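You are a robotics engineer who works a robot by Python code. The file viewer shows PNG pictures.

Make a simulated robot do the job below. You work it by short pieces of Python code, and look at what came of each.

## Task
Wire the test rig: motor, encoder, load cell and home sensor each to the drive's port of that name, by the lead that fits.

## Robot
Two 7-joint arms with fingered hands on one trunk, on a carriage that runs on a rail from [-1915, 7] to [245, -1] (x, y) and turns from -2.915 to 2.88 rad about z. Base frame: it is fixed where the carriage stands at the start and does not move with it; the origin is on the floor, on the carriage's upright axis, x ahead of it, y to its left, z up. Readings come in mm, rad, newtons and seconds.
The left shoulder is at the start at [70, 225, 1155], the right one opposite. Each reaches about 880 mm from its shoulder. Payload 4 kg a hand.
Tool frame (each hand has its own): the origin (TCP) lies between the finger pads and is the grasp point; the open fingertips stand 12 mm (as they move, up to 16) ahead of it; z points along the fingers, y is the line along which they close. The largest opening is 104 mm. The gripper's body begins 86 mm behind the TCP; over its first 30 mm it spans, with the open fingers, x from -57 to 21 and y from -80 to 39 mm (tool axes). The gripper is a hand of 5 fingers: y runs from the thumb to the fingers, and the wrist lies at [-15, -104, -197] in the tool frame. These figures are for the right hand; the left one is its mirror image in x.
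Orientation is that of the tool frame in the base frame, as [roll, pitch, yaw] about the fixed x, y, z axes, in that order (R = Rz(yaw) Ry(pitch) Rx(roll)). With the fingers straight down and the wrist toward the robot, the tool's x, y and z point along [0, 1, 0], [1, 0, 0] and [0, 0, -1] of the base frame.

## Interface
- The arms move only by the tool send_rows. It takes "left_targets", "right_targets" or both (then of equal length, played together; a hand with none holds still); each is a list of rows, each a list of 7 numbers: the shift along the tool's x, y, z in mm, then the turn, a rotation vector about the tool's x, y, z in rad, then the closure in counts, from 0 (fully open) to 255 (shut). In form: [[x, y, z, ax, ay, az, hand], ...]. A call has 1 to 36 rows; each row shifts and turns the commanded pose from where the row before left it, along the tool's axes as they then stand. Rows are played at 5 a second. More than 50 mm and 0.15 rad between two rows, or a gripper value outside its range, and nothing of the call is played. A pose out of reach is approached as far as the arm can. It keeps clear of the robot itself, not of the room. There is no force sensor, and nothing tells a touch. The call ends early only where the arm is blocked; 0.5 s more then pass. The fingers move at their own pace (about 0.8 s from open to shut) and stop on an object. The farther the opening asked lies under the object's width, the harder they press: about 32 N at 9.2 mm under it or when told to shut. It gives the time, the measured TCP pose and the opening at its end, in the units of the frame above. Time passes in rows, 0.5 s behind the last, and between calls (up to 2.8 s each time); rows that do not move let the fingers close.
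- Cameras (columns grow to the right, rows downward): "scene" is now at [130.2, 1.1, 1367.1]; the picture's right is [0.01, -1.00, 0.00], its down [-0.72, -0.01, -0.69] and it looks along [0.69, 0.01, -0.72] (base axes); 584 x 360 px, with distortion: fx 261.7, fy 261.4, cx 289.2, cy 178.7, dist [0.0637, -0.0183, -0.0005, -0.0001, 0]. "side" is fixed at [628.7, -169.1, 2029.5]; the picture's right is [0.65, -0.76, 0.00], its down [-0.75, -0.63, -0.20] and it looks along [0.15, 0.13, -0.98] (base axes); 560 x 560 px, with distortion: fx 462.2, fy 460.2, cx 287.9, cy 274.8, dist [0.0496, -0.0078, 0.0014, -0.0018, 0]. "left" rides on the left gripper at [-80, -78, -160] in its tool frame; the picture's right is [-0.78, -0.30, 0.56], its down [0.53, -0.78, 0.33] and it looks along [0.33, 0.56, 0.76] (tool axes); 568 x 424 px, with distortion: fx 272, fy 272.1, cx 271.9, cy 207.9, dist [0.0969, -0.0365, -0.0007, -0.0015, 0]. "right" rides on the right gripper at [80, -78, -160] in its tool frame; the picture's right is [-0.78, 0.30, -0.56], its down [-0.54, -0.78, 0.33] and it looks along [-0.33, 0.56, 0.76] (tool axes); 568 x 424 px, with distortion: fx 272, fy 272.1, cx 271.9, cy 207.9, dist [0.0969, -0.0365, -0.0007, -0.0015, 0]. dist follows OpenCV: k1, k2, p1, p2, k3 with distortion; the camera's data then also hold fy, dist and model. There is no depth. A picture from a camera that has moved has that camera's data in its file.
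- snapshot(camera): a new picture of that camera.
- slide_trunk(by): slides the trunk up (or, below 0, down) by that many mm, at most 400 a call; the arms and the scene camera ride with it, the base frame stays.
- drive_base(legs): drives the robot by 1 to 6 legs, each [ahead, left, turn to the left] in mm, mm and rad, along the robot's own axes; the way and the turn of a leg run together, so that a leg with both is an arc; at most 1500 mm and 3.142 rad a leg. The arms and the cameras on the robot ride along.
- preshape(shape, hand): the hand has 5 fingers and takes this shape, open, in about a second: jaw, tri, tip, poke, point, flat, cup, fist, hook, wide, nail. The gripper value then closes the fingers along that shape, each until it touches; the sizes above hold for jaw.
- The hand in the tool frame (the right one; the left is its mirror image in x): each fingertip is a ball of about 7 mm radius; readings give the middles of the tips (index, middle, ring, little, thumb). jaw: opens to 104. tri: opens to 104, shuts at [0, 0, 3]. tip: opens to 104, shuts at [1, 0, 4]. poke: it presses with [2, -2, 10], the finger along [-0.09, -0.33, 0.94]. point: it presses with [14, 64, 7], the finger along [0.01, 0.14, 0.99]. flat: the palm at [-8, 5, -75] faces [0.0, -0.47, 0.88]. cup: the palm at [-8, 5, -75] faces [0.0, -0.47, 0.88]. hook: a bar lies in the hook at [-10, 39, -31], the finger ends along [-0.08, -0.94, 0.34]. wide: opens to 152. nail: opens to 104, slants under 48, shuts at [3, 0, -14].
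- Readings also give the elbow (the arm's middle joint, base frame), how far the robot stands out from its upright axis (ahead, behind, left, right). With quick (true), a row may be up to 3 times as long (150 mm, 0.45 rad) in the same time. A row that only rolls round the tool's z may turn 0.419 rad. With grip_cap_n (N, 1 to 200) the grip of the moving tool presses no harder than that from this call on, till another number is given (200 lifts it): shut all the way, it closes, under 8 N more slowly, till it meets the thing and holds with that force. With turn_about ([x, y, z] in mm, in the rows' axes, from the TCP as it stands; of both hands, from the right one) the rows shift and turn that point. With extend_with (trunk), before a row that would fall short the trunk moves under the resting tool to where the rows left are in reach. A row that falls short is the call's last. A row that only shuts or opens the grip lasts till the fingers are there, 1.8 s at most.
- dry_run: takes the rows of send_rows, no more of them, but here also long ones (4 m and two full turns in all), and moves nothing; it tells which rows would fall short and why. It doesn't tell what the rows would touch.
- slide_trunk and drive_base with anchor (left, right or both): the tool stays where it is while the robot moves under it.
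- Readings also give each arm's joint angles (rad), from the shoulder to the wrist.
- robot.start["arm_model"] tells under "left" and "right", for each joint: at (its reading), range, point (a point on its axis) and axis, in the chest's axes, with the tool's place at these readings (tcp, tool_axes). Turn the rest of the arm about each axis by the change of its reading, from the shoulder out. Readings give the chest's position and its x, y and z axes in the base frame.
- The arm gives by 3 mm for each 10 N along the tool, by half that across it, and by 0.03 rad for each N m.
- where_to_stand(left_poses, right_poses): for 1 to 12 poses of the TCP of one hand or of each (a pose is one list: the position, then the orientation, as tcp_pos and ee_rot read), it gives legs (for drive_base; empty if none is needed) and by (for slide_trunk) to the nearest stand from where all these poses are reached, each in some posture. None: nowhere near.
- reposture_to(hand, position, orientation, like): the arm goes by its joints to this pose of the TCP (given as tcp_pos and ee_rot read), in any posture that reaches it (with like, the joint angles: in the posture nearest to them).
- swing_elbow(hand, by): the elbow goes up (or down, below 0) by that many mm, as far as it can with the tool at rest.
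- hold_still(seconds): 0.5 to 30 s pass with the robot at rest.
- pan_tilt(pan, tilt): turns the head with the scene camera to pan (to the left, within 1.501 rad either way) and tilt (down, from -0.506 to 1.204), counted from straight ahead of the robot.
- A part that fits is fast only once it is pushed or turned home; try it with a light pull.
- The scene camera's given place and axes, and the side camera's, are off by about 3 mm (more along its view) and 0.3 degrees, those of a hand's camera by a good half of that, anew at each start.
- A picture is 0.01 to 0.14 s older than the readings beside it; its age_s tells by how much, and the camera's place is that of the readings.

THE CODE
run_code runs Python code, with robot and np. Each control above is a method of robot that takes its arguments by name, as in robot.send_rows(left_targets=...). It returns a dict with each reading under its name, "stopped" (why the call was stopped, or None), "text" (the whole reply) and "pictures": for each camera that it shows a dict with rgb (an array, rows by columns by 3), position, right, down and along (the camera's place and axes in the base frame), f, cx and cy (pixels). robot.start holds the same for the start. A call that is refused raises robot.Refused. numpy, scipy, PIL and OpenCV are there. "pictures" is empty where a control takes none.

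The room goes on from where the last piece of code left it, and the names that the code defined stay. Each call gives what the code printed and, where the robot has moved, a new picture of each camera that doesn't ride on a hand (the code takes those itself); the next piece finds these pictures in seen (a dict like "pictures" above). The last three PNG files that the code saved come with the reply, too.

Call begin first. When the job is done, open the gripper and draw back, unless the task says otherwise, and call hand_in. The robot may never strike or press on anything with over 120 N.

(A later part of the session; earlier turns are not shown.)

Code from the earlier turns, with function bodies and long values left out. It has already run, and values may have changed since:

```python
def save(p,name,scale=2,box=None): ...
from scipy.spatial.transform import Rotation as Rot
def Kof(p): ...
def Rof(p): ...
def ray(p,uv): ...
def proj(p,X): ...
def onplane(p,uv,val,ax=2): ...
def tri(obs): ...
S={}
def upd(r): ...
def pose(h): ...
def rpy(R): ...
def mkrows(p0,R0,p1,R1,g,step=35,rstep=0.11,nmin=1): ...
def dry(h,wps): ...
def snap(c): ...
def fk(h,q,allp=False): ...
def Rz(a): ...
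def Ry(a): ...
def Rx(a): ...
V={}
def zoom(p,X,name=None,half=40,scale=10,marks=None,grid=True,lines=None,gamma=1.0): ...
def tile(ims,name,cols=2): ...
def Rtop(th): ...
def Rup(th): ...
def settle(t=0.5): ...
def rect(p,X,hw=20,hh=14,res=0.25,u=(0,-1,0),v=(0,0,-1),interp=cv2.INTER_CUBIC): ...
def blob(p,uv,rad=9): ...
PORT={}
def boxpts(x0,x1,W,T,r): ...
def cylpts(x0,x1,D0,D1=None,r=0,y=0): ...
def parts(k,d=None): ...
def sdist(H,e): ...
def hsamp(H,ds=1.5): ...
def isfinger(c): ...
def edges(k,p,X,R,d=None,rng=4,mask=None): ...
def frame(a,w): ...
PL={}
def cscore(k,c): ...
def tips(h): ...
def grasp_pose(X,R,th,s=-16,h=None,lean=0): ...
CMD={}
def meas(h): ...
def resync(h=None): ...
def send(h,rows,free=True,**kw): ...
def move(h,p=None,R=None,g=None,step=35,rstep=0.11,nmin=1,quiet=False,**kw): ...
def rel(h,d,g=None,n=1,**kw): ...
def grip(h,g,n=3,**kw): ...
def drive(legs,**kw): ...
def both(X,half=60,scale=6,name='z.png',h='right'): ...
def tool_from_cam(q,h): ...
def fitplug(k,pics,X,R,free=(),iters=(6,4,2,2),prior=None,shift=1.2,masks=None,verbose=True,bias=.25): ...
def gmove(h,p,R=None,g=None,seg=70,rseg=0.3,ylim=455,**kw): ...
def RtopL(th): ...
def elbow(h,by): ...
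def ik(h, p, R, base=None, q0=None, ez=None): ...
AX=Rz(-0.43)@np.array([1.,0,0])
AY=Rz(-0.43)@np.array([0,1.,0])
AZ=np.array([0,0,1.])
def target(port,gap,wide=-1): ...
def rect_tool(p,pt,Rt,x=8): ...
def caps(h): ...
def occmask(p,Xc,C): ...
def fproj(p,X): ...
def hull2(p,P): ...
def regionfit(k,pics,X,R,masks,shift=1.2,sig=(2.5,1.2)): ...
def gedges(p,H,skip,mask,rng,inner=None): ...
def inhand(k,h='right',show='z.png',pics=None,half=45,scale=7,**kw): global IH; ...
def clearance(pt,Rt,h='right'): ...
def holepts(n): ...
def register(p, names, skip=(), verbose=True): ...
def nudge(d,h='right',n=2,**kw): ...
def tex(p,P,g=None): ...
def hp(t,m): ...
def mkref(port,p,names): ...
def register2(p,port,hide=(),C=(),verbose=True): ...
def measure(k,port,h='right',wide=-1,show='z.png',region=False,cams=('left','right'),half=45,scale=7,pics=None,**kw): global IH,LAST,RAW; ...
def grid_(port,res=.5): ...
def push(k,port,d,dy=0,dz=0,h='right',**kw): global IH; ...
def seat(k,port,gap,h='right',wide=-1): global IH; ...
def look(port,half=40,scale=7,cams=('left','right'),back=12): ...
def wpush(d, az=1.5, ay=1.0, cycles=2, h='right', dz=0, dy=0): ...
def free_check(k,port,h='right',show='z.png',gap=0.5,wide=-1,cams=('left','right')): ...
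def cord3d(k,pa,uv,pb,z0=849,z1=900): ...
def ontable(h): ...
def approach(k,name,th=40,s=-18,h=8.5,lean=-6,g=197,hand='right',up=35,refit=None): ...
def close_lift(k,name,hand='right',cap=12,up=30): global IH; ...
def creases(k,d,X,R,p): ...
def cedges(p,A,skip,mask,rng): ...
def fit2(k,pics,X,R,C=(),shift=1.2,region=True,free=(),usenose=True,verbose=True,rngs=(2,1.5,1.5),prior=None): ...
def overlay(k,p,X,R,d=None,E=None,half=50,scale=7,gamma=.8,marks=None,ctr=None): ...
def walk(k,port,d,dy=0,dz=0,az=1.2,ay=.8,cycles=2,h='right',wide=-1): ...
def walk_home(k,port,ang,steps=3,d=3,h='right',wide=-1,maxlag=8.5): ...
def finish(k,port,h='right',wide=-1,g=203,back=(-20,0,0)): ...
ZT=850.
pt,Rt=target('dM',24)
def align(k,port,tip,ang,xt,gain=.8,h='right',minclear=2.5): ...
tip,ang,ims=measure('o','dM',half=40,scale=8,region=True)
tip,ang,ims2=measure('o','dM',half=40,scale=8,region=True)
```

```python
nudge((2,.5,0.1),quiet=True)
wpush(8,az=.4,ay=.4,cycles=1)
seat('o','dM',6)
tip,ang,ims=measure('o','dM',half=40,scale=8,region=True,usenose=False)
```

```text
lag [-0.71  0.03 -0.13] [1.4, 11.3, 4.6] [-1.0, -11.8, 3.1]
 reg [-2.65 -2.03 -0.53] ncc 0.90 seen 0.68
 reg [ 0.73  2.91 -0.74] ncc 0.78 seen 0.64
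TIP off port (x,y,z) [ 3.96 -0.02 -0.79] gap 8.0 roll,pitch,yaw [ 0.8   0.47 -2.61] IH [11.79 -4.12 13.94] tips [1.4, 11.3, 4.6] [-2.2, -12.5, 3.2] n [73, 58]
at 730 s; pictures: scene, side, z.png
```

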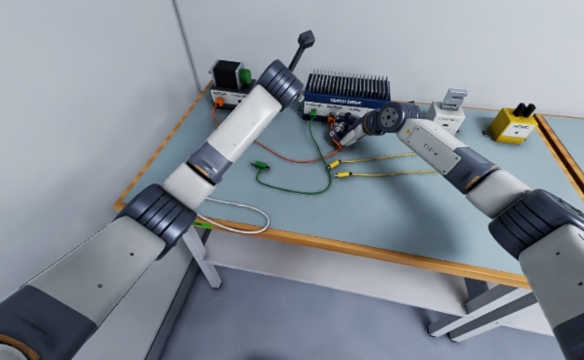

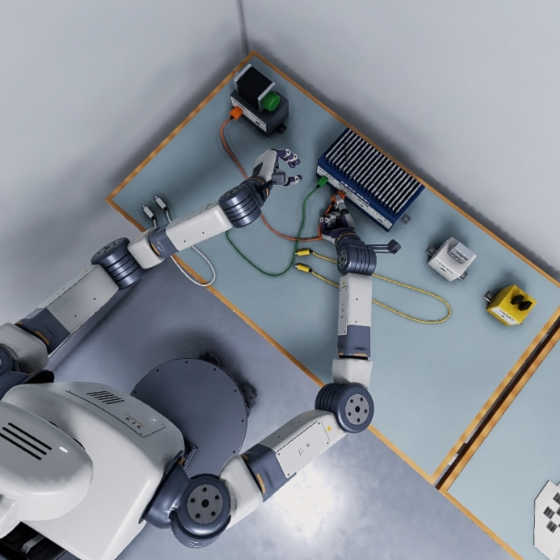

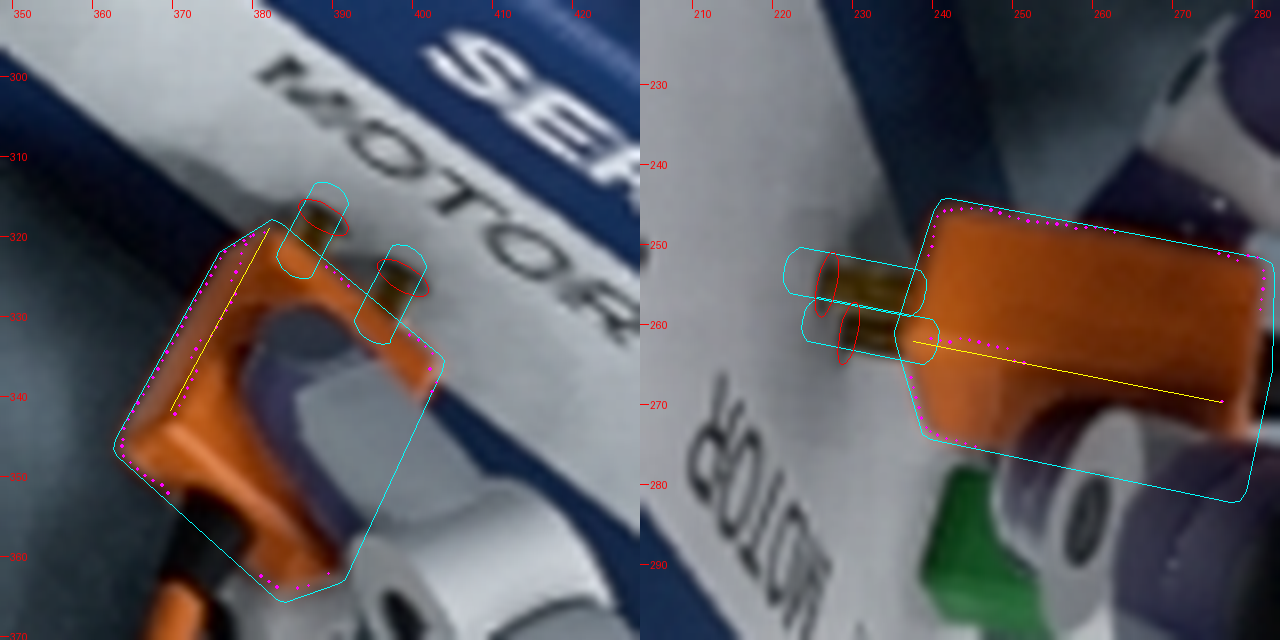

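```python
tip,ang,im=walk('o','dM',3,dz=.8,dy=-1.4)
grip('right',255,n=3,grip_cap_n=16)
tip,ang,im2=walk('o','dM',3,dz=-np.clip(ang[1],-4,4)*.35,dy=np.clip(ang[2],-4,4)*.35)
tile(im+im2,'z.png',4)
```

```text
lag [-1.6   0.45 -0.53] [1.4, 11.3, 4.6] [-2.2, -12.5, 3.2]
 reg [-2.65 -2.09 -0.47] ncc 0.90 seen 0.68
 reg [ 1.05  2.17 -1.73] ncc 0.75 seen 0.64
TIP off port (x,y,z) [ 6.18  0.29 -1.  ] gap 5.8 roll,pitch,yaw [1.51 0.87 0.52] IH [10.59 -3.11 14.28] tips [1.4, 11.3, 4.6] [-2.2, -12.5, 3.2] n [71, 58]
right width 5.9 tips [1.4, 11.3, 4.6] [-8.1, -2.7, -60.4] [-2.2, -12.5, 3.2]
lag [-3.8   0.17 -1.83] [1.4, 11.3, 4.6] [-2.2, -12.5, 3.2]
 reg [-1.38 -3.05 -0.17] ncc 0.90 seen 0.63
 reg [ 0.32  1.41 -0.38] ncc 0.75 seen 0.59
TIP off port (x,y,z) [ 7.12  0.6  -0.96] gap 4.9 roll,pitch,yaw [ 1.19 -0.45  1.84] IH [ 9.09 -2.99 12.86] tips [1.4, 11.3, 4.6] [-2.2, -12.5, 3.2] n [69, 57]
at 739 s; pictures: scene, side, z.png
```

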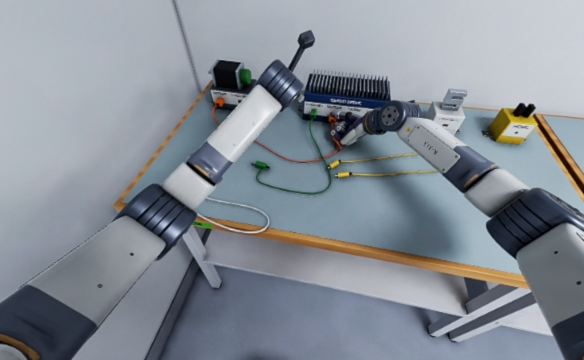

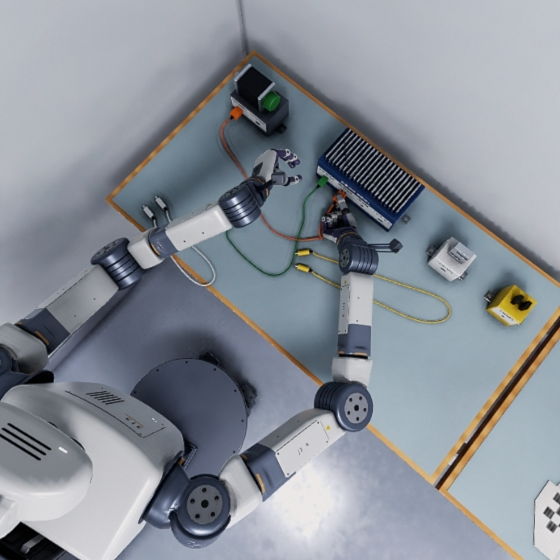

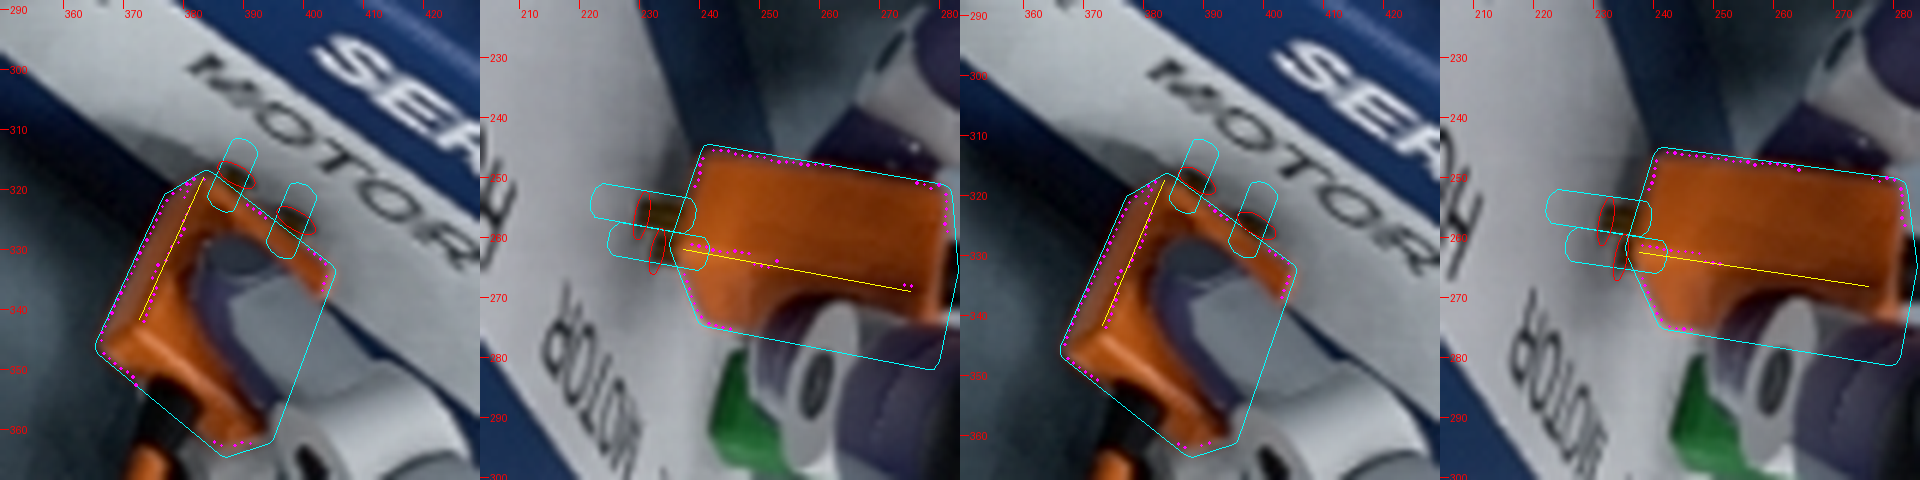

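```python
tip,ang,im=walk('o','dM',3,dz=1.2,dy=.6)
ang=walk_home('o','dM',ang,steps=2)
```

```text
lag [-4.59 -1.81 -1.33] [1.4, 11.3, 4.6] [-1.7, -10.7, 2.7]
 reg [-1.33 -3.1  -0.28] ncc 0.90 seen 0.59
 reg [ 0.4   1.7  -0.72] ncc 0.75 seen 0.57
TIP off port (x,y,z) [ 8.29  0.5  -1.06] gap 3.7 roll,pitch,yaw [1.57 0.37 1.43] IH [ 8.18 -1.72 11.27] tips [1.4, 11.3, 4.6] [-1.7, -10.7, 2.7] n [72, 46]
lag [-4.7  -0.35 -0.1 ] [1.4, 11.3, 4.6] [-1.7, -10.7, 2.7]
 reg [-2.16 -1.85 -1.21] ncc 0.88 seen 0.53
 reg [-0.72  1.61 -1.57] ncc 0.68 seen 0.54
TIP off port (x,y,z) [12.21  0.23 -0.59] gap -0.2 roll,pitch,yaw [-0.6   0.09 -0.32] IH [ 9.   -2.35 11.63] tips [1.4, 11.3, 4.6] [-1.7, -10.7, 2.7] n [70, 50]
at 747 s; pictures: scene, side, z.png
```

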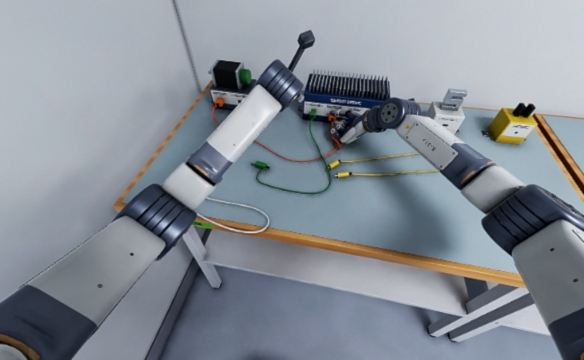

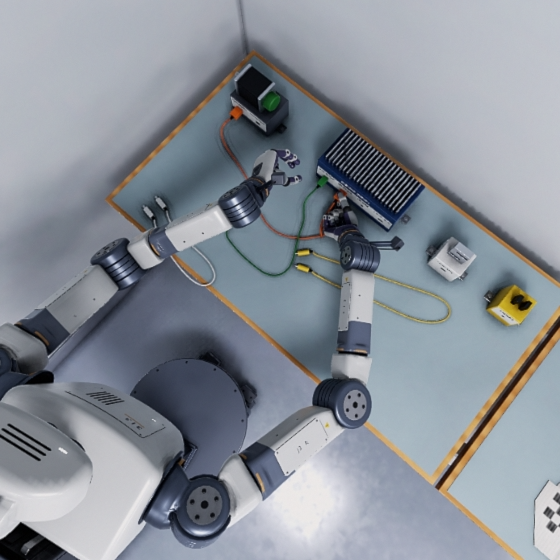

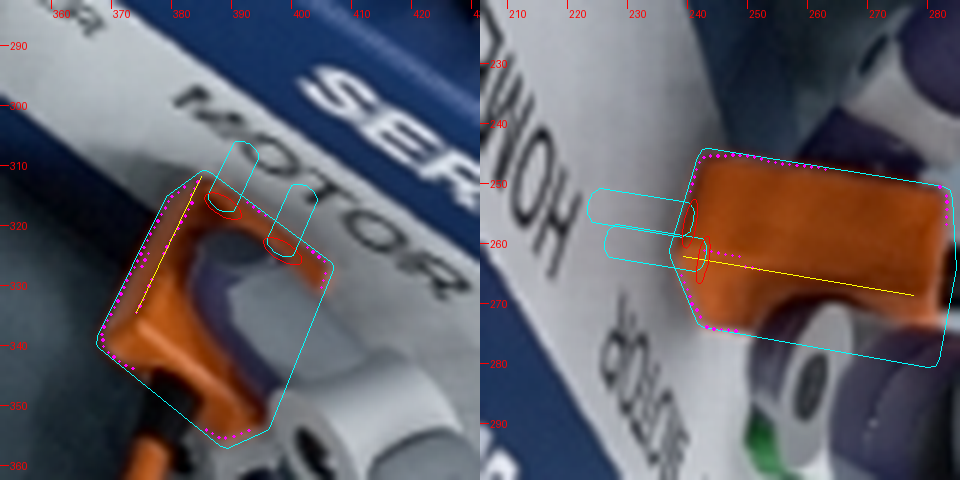

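```python
ims=finish('o','dM',back=(-10,-12,1));tile(ims,'z.png',4)
nudge((-10,-20,8),quiet=True);nudge((-15,-15,20),quiet=True)
settle();V['l']=snap('left');save(V['l'],'a.png',2)
```

```text
lag [-4.5  -0.83 -1.  ] [1.4, 11.3, 4.6] [-2.2, -10.6, 2.4]
right width 6.5 tips [1.3, 11.8, 5.2] [-7.5, -2.3, -55.8] [-2.0, -11.9, 2.9]
right at [1050.7   13.   890.6] err [ 0.19 -0.55  0.5 ] rot err 0.002 w 5.0 elbow [652.7, -301.5, 1016.6]
right width 21.2 tips [-0.1, 18.3, 3.6] [-7.7, -2.8, -47.5] [0.3, -18.2, 3.1]
 reg [-1.8  -1.85 -0.96] ncc 0.90 seen 0.62
 reg [ 0.67  2.   -1.27] ncc 0.75 seen 0.58
dM free gap -0.50 off [-0.06 -0.39] ang [ 1.85  1.31 -0.4 ]
at 757 s; pictures: scene, side, z.png, a.png
```

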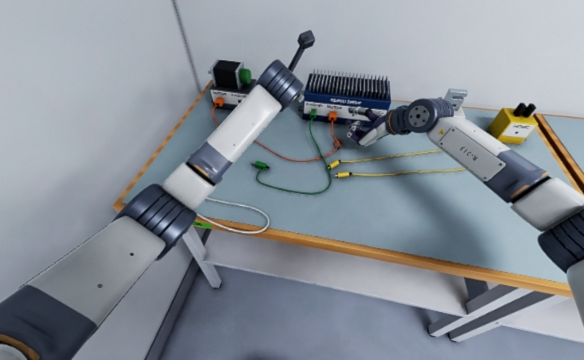

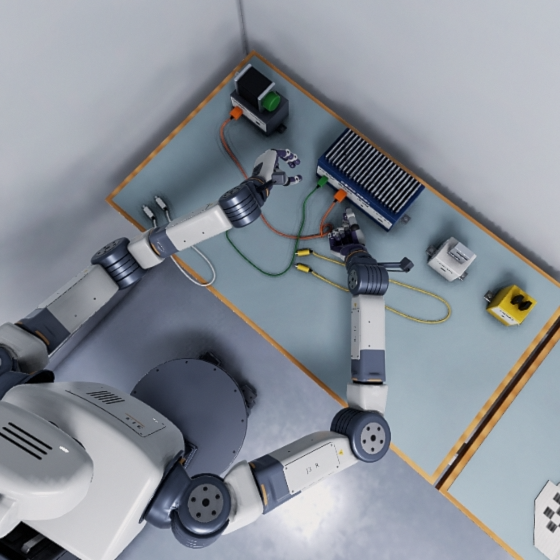

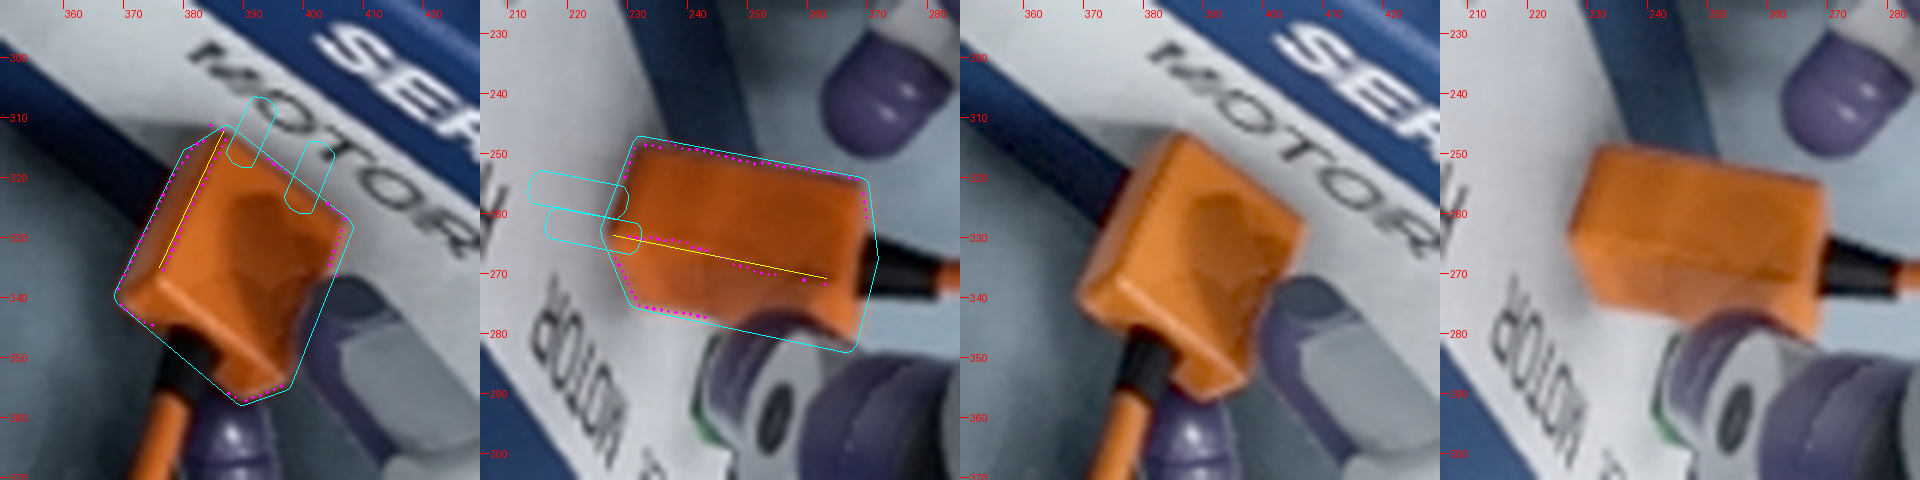

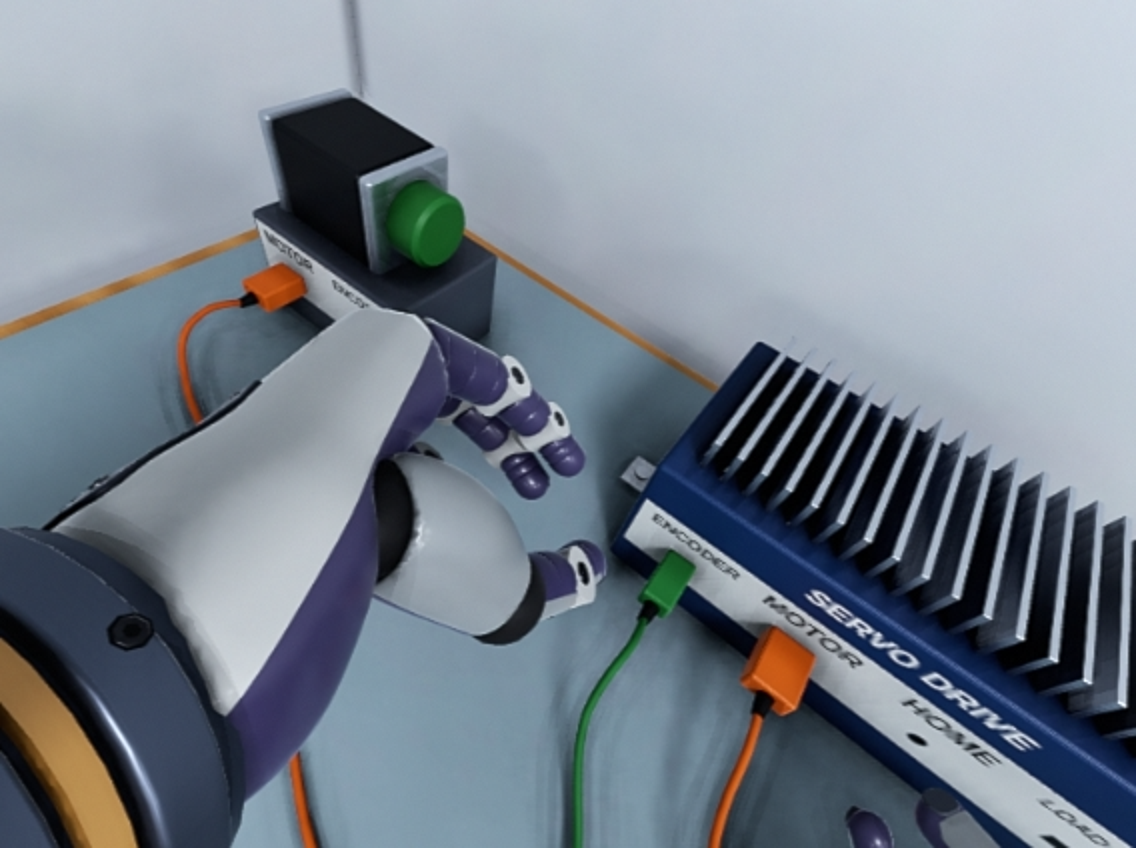

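```python
gmove('right',CMD['right'][0]+[-60,-20,70],None)
gmove('left',[980,260,1060],RtopL(45),rseg=.2)
gmove('left',[960,420,1080],RtopL(45))
gmove('right',[860,60,1000],Rz(75)@Rx(-8)@Rtop(35),rseg=.2,g=197)
gmove('right',[840,170,930],None)
settle();V['g0']=snap('right');save(V['g0'],'a.png',2)
```

```text
right at [956.4 -54.2 988.5] err [ 1.25 -1.01 -0.6 ] rot err 0.002 w 21.3 elbow [602.3, -419.5, 1054.3]
left at [ 981.1  256.6 1059.9] err [ 1.1 -3.4 -0.1] rot err 0.004 w 22.2 elbow [582.4, 286.2, 1033.7]
left at [ 960.   418.3 1079.9] err [ 0.  -1.7 -0.1] rot err 0.004 w 22.2 elbow [551.8, 378.8, 1030.5]
right at [861.4  59.9 998.3] err [ 1.4 -0.1 -1.7] rot err 0.001 w 22.5 elbow [665.8, -350.0, 1127.5]
right at [839.  170.6 930.3] err [-1.   0.6  0.3] rot err 0.002 w 22.5 elbow [685.2, -240.7, 1086.1]
at 776 s; pictures: scene, side, a.png
```

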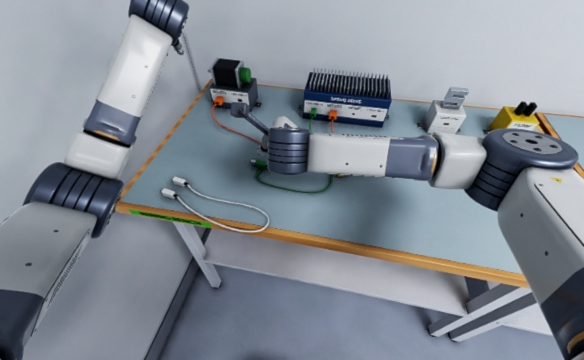

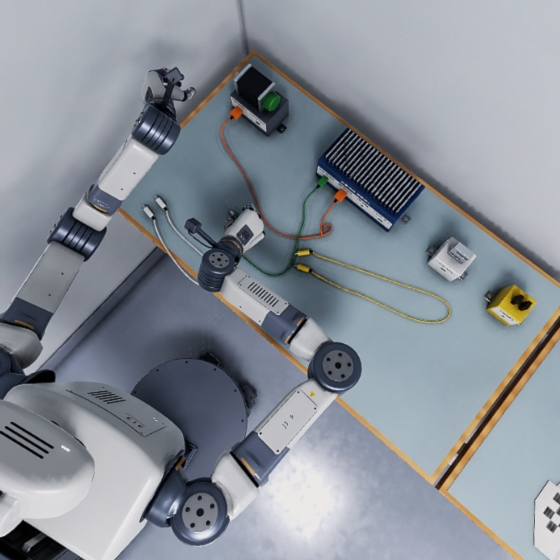

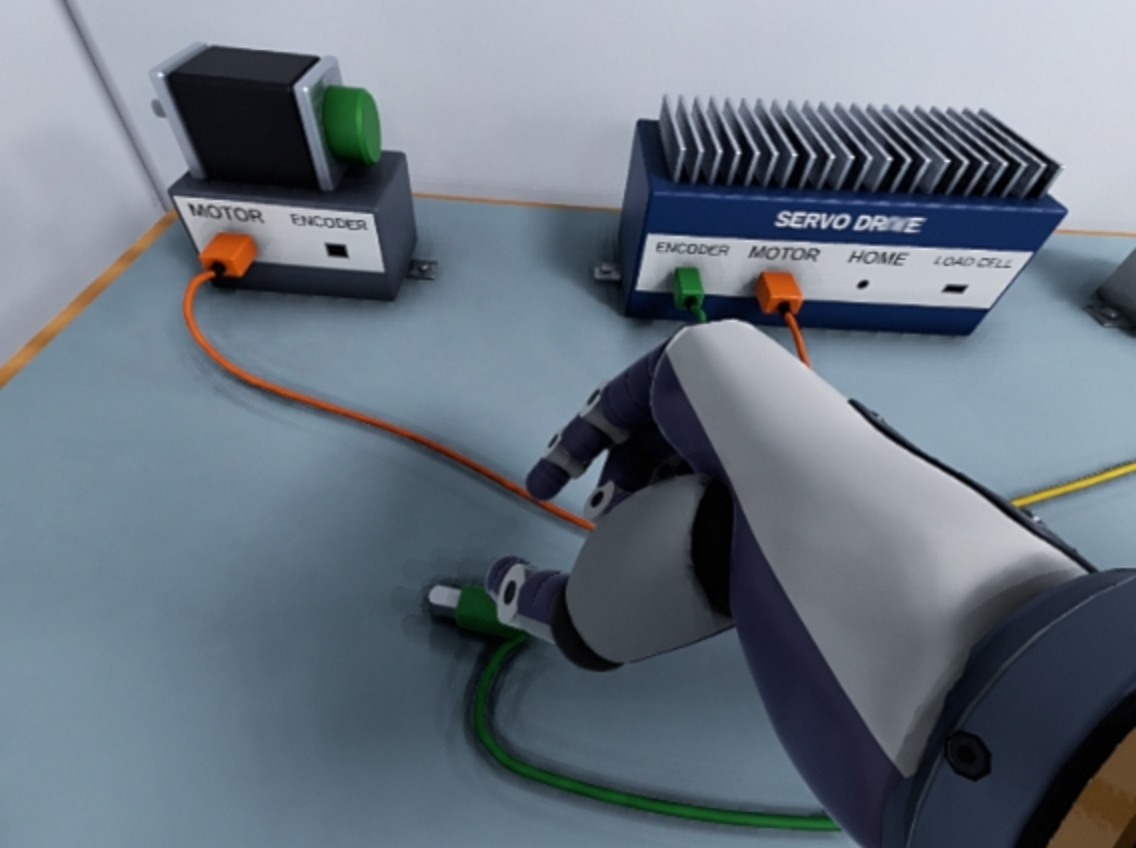

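```python
gmove('right',[835,120,905],None)
settle();V['g1']=snap('right')
gmove('right',[800,150,905],Rz(85)@Rx(-15)@Rtop(30))
settle();V['g2']=snap('right')
tile([zoom(V[k],[838,185,858],half=50,scale=7,gamma=.7) for k in('g1','g2')],'z.png')
```

```text
right at [835.1 120.9 905.8] err [0.1 0.9 0.8] rot err 0.003 w 22.5 elbow [676.5, -287.9, 1072.7]
right at [802.7 151.1 904.6] err [ 2.7  1.1 -0.4] rot err 0.003 w 22.5 elbow [689.2, -261.2, 1102.2]
at 779 s; pictures: scene, side, z.png
```

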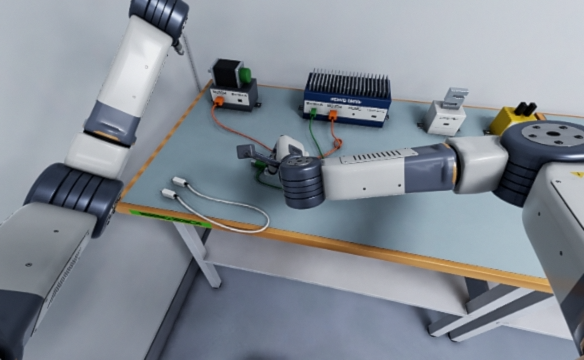

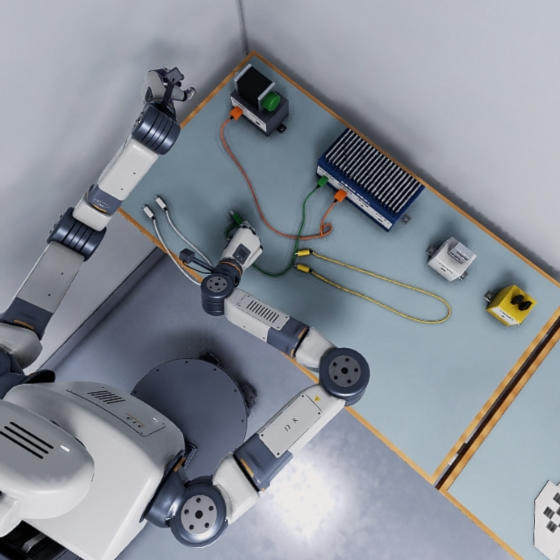

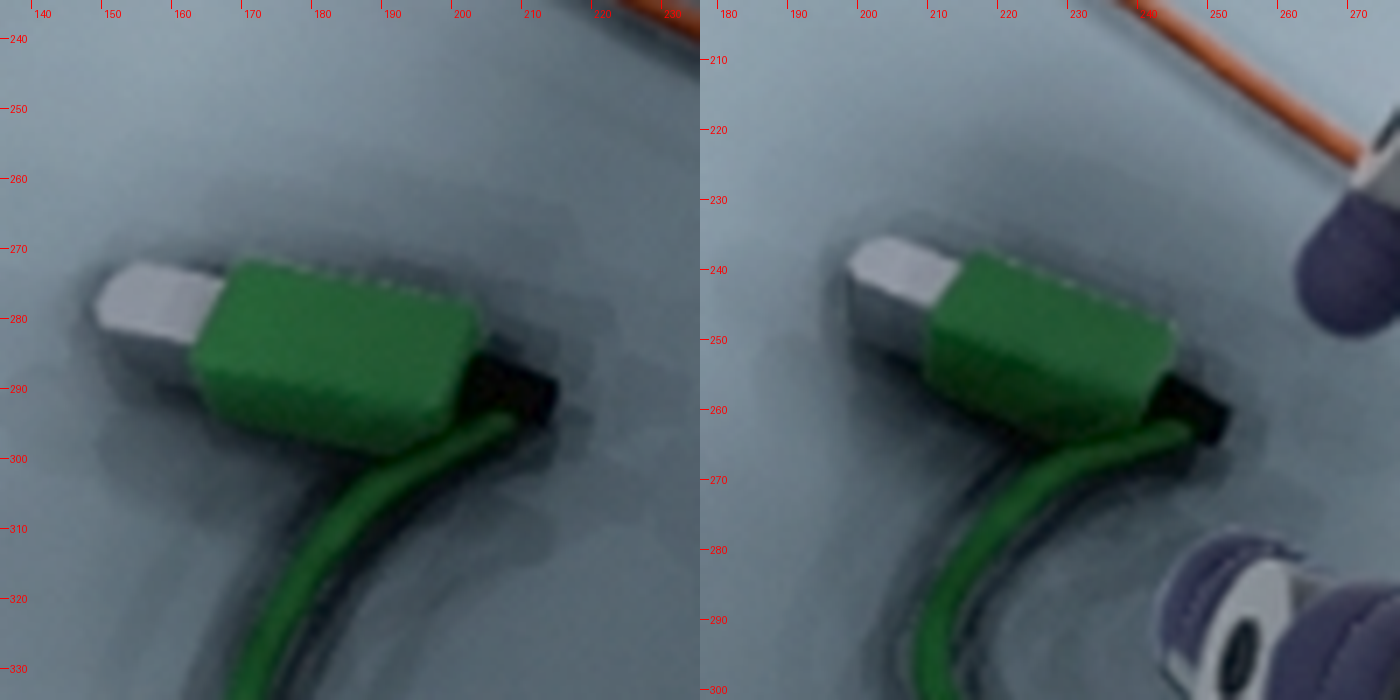

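```python
a=onplane(V['g1'],(166,279),ZT+16);b=onplane(V['g1'],(202,285),ZT+16);print(a,b)
ax=(a-b)/np.linalg.norm(a-b);R=frame(ax,np.array([0,0,1.]));a[2]=ZT+8
X,R,d,pp,E=fit2('g',[V['g1'],V['g2']],a,R,caps('right'),prior=ontable(8))
PL['gA']=(X,R);print(np.degrees(np.arctan2(R[1,0],R[0,0])))
tile([overlay('g',p,X,R,d,e,half=50,scale=7) for p,e in zip(pp,E)],'z.png')
for uv in [(207,295),(197,299),(188,304),(180,312),(174,322),(170,332)]:
    c=onplane(V['g1'],uv,ZT+5);print(((c-X)@R).round(1))
```

```text
[838.83 199.4  866.  ] [835.   170.19 866.  ]
g X [839.33 199.46 858.46] axis [ 0.2   0.98 -0.03] wide [-0.04  0.04  1.  ] {} n [[30, 23], [30, 24]] bias [ 0.24 -0.04] sh [0.53 0.26]
78.50946086120312
[-33.2  -4.4  -0.8]
[-26.9  -4.   -5.9]
[-21.8  -3.6 -11.3]
[-18.8  -3.2 -18.5]
[-18.   -2.8 -26.3]
[-18.6  -2.5 -33.4]
at 779 s; pictures: z.png
```

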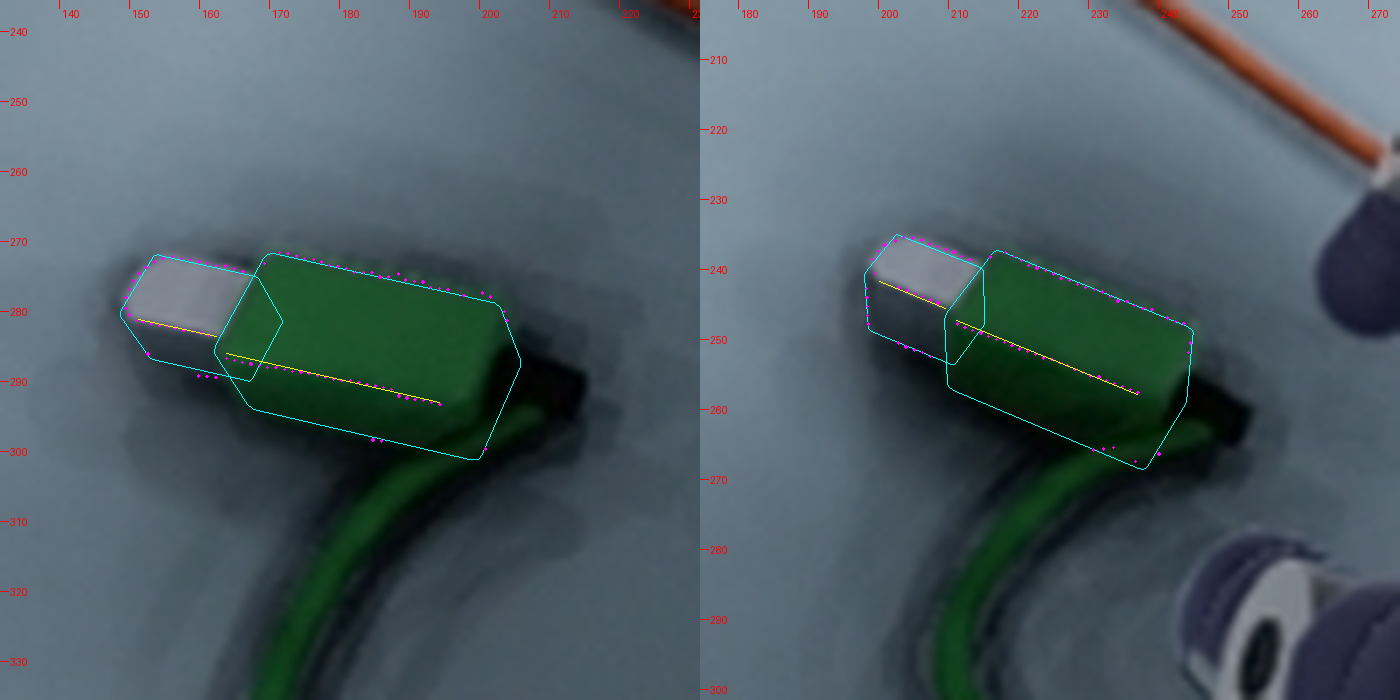

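```python
im=approach('g','gA',th=32,s=-5.5,h=9.5,lean=-8,g=200)
X,R=PL['gA'];grip('right',255,n=4,grip_cap_n=8)
pt,Rt=CMD['right'];IH=(Rt.T@(X-pt),Rt.T@R)
rel('right',(0,0,8),step=4)
Rn=Rz(-38)@Rt;Xn=np.array([866,212,X[2]+8]);gmove('right',Xn-Rn@IH[0],Rn,step=8,rstep=.08,free=False)
move('right',CMD['right'][0]-[0,0,8],step=3,free=False)
settle();q=snap('right');X,R,pp,ims=inhand('g',pics=[q],show=None,prior=ontable(8))
tile([im]+ims,'z.png');save(q,'a.png',2)
```

```text
right at [838.9 191.  898.3] err [ 1.37 -1.49  1.11] rot err 0.004 w 22.5 elbow [691.8, -211.6, 1094.4]
[1.396, 0.262, -1.7, 1.674, -2.717, 1.246, -0.913]
right at [838.2 192.4 869.7] err [ 0.67 -0.09 -0.49] rot err 0.004 w 22.5 elbow [687.4, -210.8, 1077.9]
right at [836.7 193.  865. ] err [-0.83  0.51  2.81] rot err 0.004 w 22.8 elbow [688.1, -212.3, 1073.7]
tips in plug frame [[ -5.03   5.02  17.46]
 [ -5.1    2.79 -18.89]] heights [14.39 10.56]
right width 11.6 tips [1.3, 10.0, 3.5] [-8.3, -2.9, -57.5] [2.3, -14.0, 2.5]
right at [838.2 193.  869.2] err [ 0.67  0.51 -0.99] rot err 0.002 w 10.0 elbow [688.7, -211.1, 1078.9]
right at [860.1 208.4 869.5] err [-0.19  0.79 -0.69] rot err 0.007 w 9.9 elbow [663.0, -86.9, 1076.6]
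right at [859.6 206.8 862.1] err [-0.69 -0.81 -0.09] rot err 0.003 w 9.9 elbow [662.3, -87.3, 1073.5]
g X [864.15 213.93 858.79] axis [0.74 0.67 0.  ] wide [-0.05  0.05  1.  ] {} n [[24, 27]] bias [0.33] sh [0.9]
in hand [ 4.36 -2.75  6.31] axis [ 0.85 -0.02  0.52] wide [ 0.52  0.07 -0.85] tips [1.2, 11.5, 4.0] [2.2, -14.3, 3.8]
at 789 s; pictures: scene, side, z.png, a.png
```

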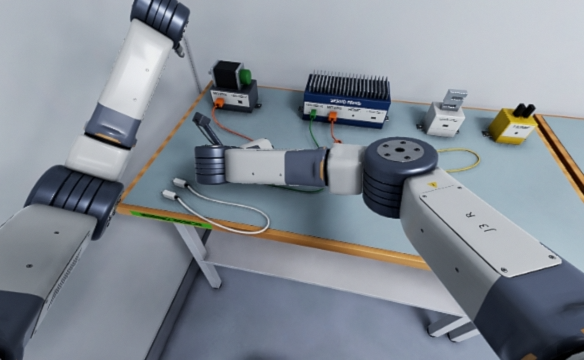

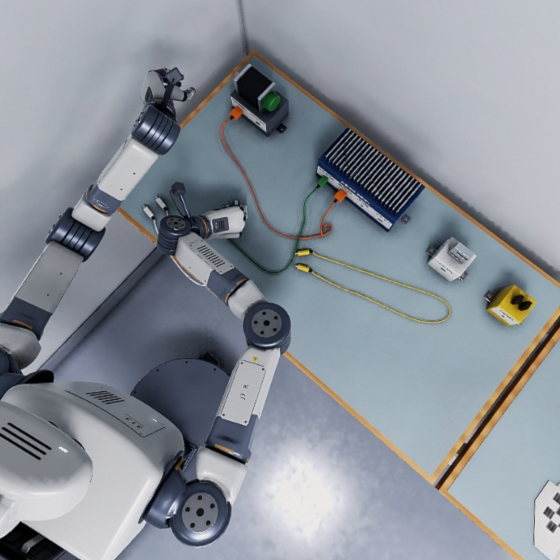

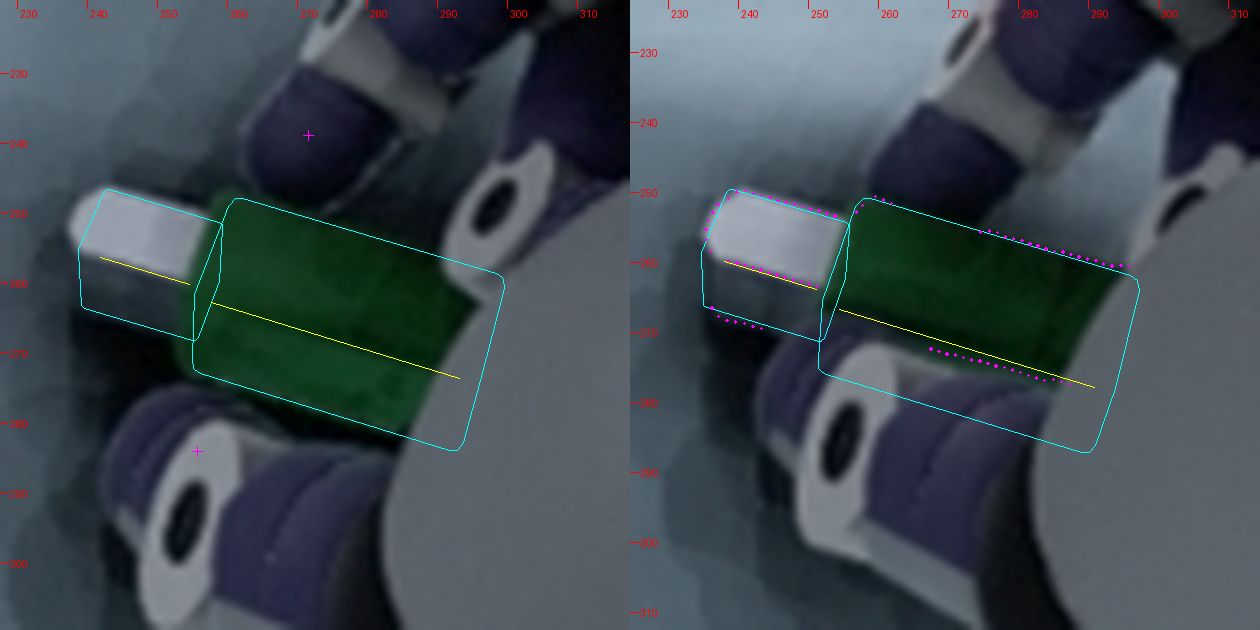

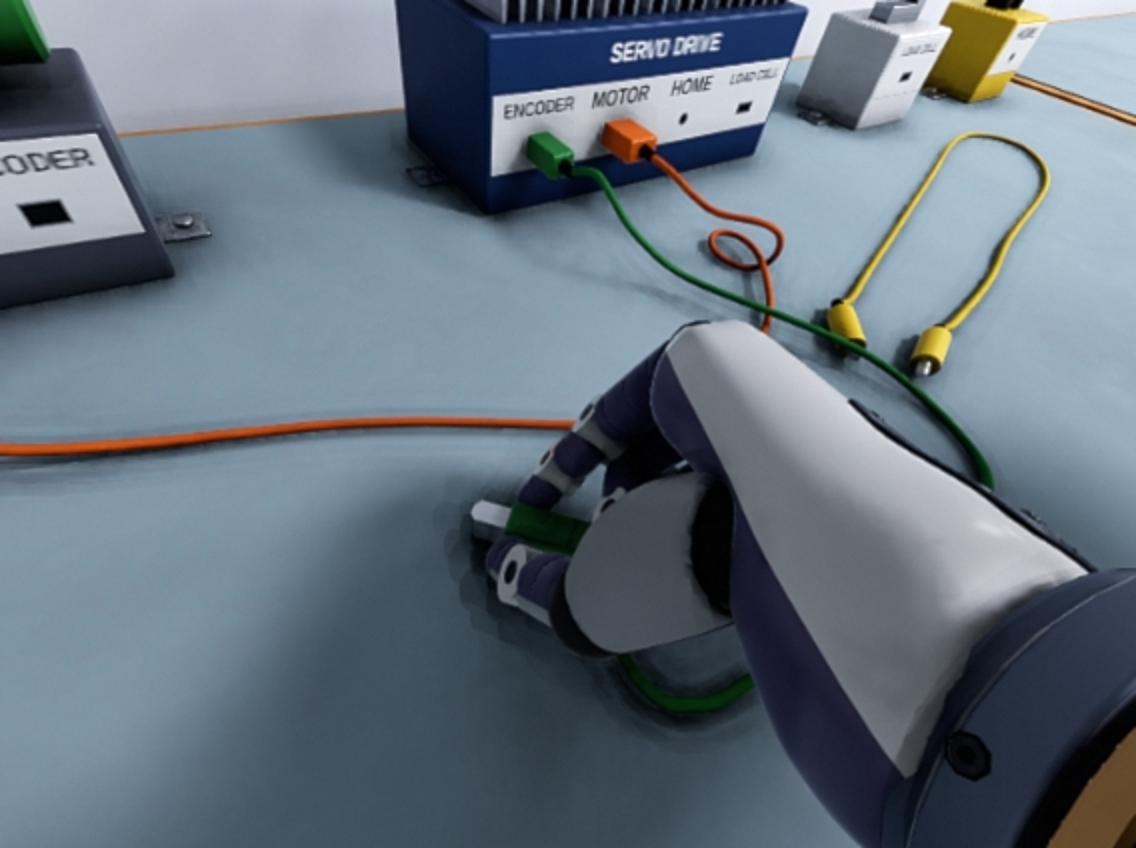

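```python
PL['gA']=(X,R);grip('right',207,n=4)
pg,Rg=grasp_pose(X,R,37,-17,ZT+9,-9)
gmove('right',pg,Rg,step=3,rstep=.04,free=False);print(S['right_joint angles'])
IH=(Rg.T@(X-pg),Rg.T@R)
settle();q=snap('right');X,R,pp,ims=inhand('g',pics=[q],prior=ontable(8),scale=9);t=tips('right')[[0,4]];print((t-X)@R,R,t[:,2]-ZT)
```

```text
right width 18.5 tips [0.7, 14.5, 5.0] [-7.9, -2.6, -57.1] [2.5, -17.7, 3.1]
right at [849.  203.1 864.2] err [-0.78  1.49  2.68] rot err 0.005 w 18.9 elbow [665.8, -103.6, 1067.9]
[1.311, -0.075, -1.756, 1.311, -2.735, 1.684, -0.449]
g X [862.92 214.54 858.37] axis [ 0.79  0.61 -0.05] wide [0.04 0.02 1.  ] {} n [[28, 32]] bias [0.09] sh [0.15]
in hand [12.92 -1.35 13.46] axis [0.76 0.06 0.64] wide [ 0.63  0.16 -0.76] tips [0.7, 14.5, 5.0] [2.5, -17.4, 3.8]
[[-13.86   3.93  14.84]
 [-15.21   0.86 -16.95]] [[ 0.79  0.04  0.62]
 [ 0.61  0.02 -0.79]
 [-0.05  1.   -0.01]] [12.87 10.03]
at 793 s; pictures: scene, side, z.png
```

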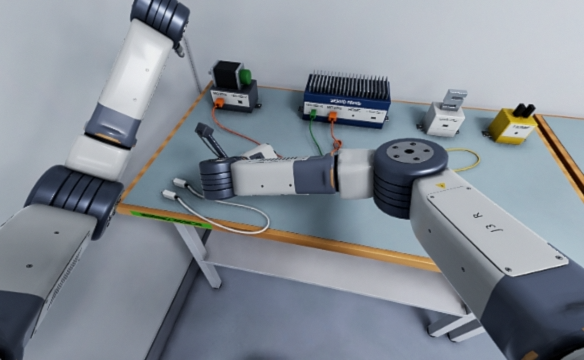

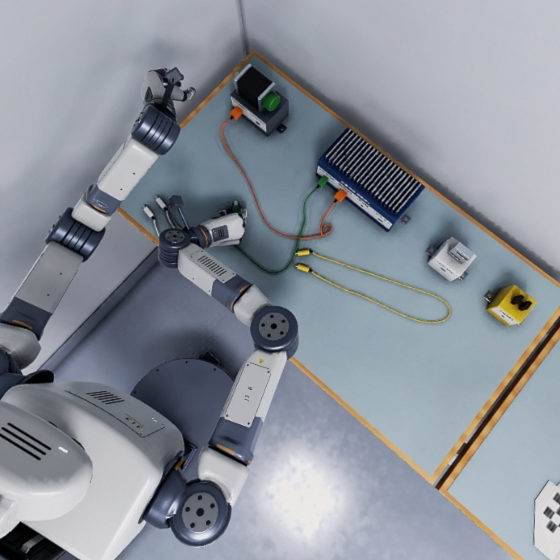

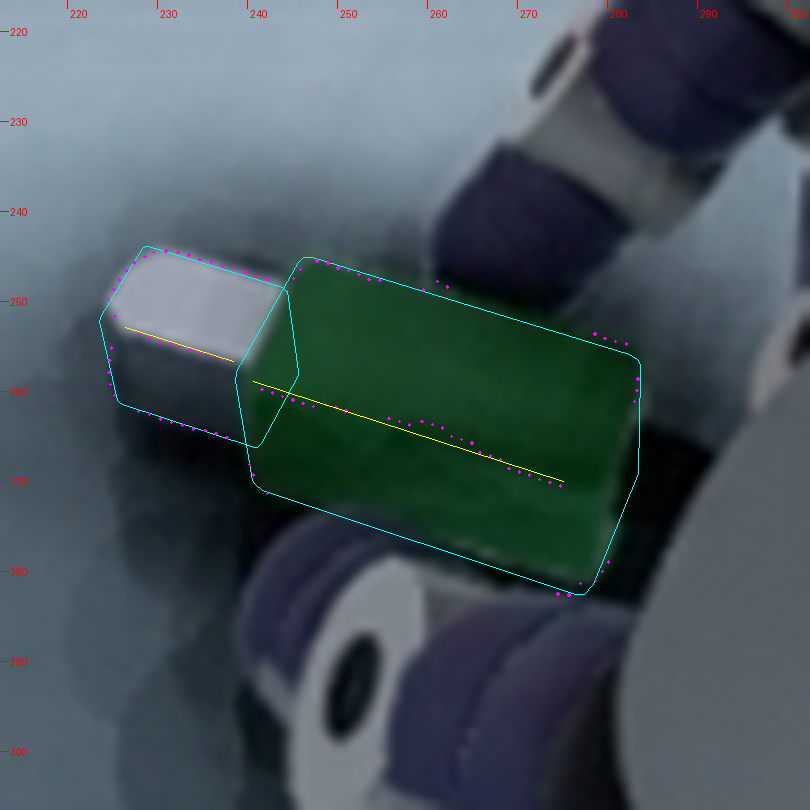

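```python
PL['gA']=(X,R);print(pose('right')[0]-CMD['right'][0])
pt,Rt=CMD['right'];move('right',pt-R[:,0]*3+[0,0,-1.2],Rz(-2.5)@Rt,step=1.5,free=False)
X,R,pp,ims=close_lift('g','gA',cap=12,up=30);t=tips('right')[[0,4]];print((t-X)@R)
ims[0].save('z.png');pt,Rt=target('mE',24);print(clearance(pt,Rt))
```

```text
[-1.08  1.49  2.68]
right at [847.4 201.3 863.3] err [-0.02  1.54  2.84] rot err 0.008 w 18.8 elbow [662.0, -97.3, 1065.0]
right width 8.4 tips [1.5, 8.5, 4.4] [-8.5, -3.9, -56.5] [4.1, -13.5, 3.5]
right at [848.  200.  890.6] err [0.58 0.24 0.14] rot err 0.004 w 7.5 elbow [670.3, -103.5, 1075.5]
g X [861.81 213.69 883.26] axis [ 0.79  0.61 -0.1 ] wide [0.01 0.15 0.99] {} n [[28, 21]] bias [0.13] sh [0.43]
in hand [11.71 -2.8  17.44] axis [0.73 0.02 0.68] wide [ 0.68  0.05 -0.73] tips [1.5, 8.5, 4.4] [1.7, -14.3, 3.5]
[[-15.7    3.32  11.56]
 [-16.53   2.99 -11.24]]
1.1227396904305351
at 797 s; pictures: scene, side, z.png
```

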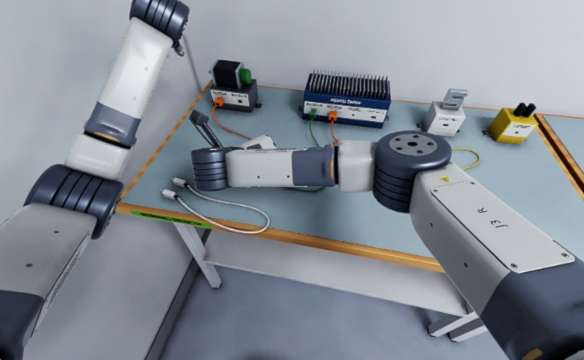

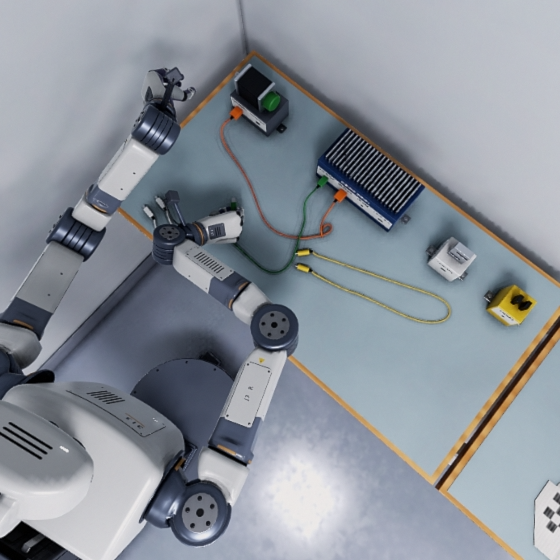

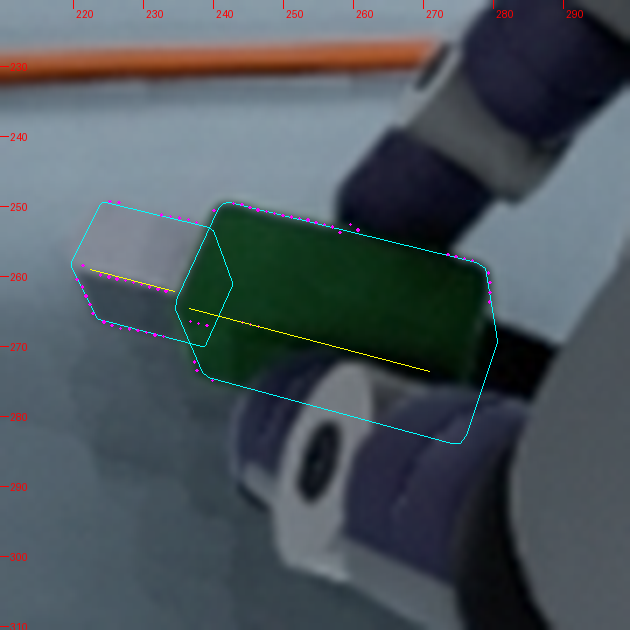

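```python
pt,Rt=target('mE',40)
p0,R0=CMD['right'];w=Rot.from_matrix(R0.T@Rt).as_rotvec()
gmove('right',[900,210,960],R0@Rot.from_rotvec(w*.5).as_matrix(),rseg=.2)
print(S['robot x, y, heading'],S['left_elbow'],S['right_elbow'])
drive([[0,0,.22]],anchor='both');print(S['left_elbow'],S['right_elbow'])
drive([[0,0,.21]],anchor='both');print(S['left_elbow'],S['right_elbow'])
```

```text
right at [900.5 211.8 961.3] err [0.5 1.8 1.3] rot err 0.002 w 8.7 elbow [689.2, -163.0, 1092.5]
[242.2, -0.8, 0.186] [551.3, 380.4, 1027.8] [689.2, -163.0, 1092.5]
[241.8, -2.9, 0.406] [851.0, 2229.0, 1072.0, 416.0]
[524.2, 351.6, 1067.9] [733.5, -168.5, 1088.8]
[245.5, 2.2, 0.622] [856.0, 2002.0, 1496.0, 511.0]
[498.1, 308.3, 1130.2] [765.9, -167.9, 1093.0]
at 807 s; pictures: scene, side
```

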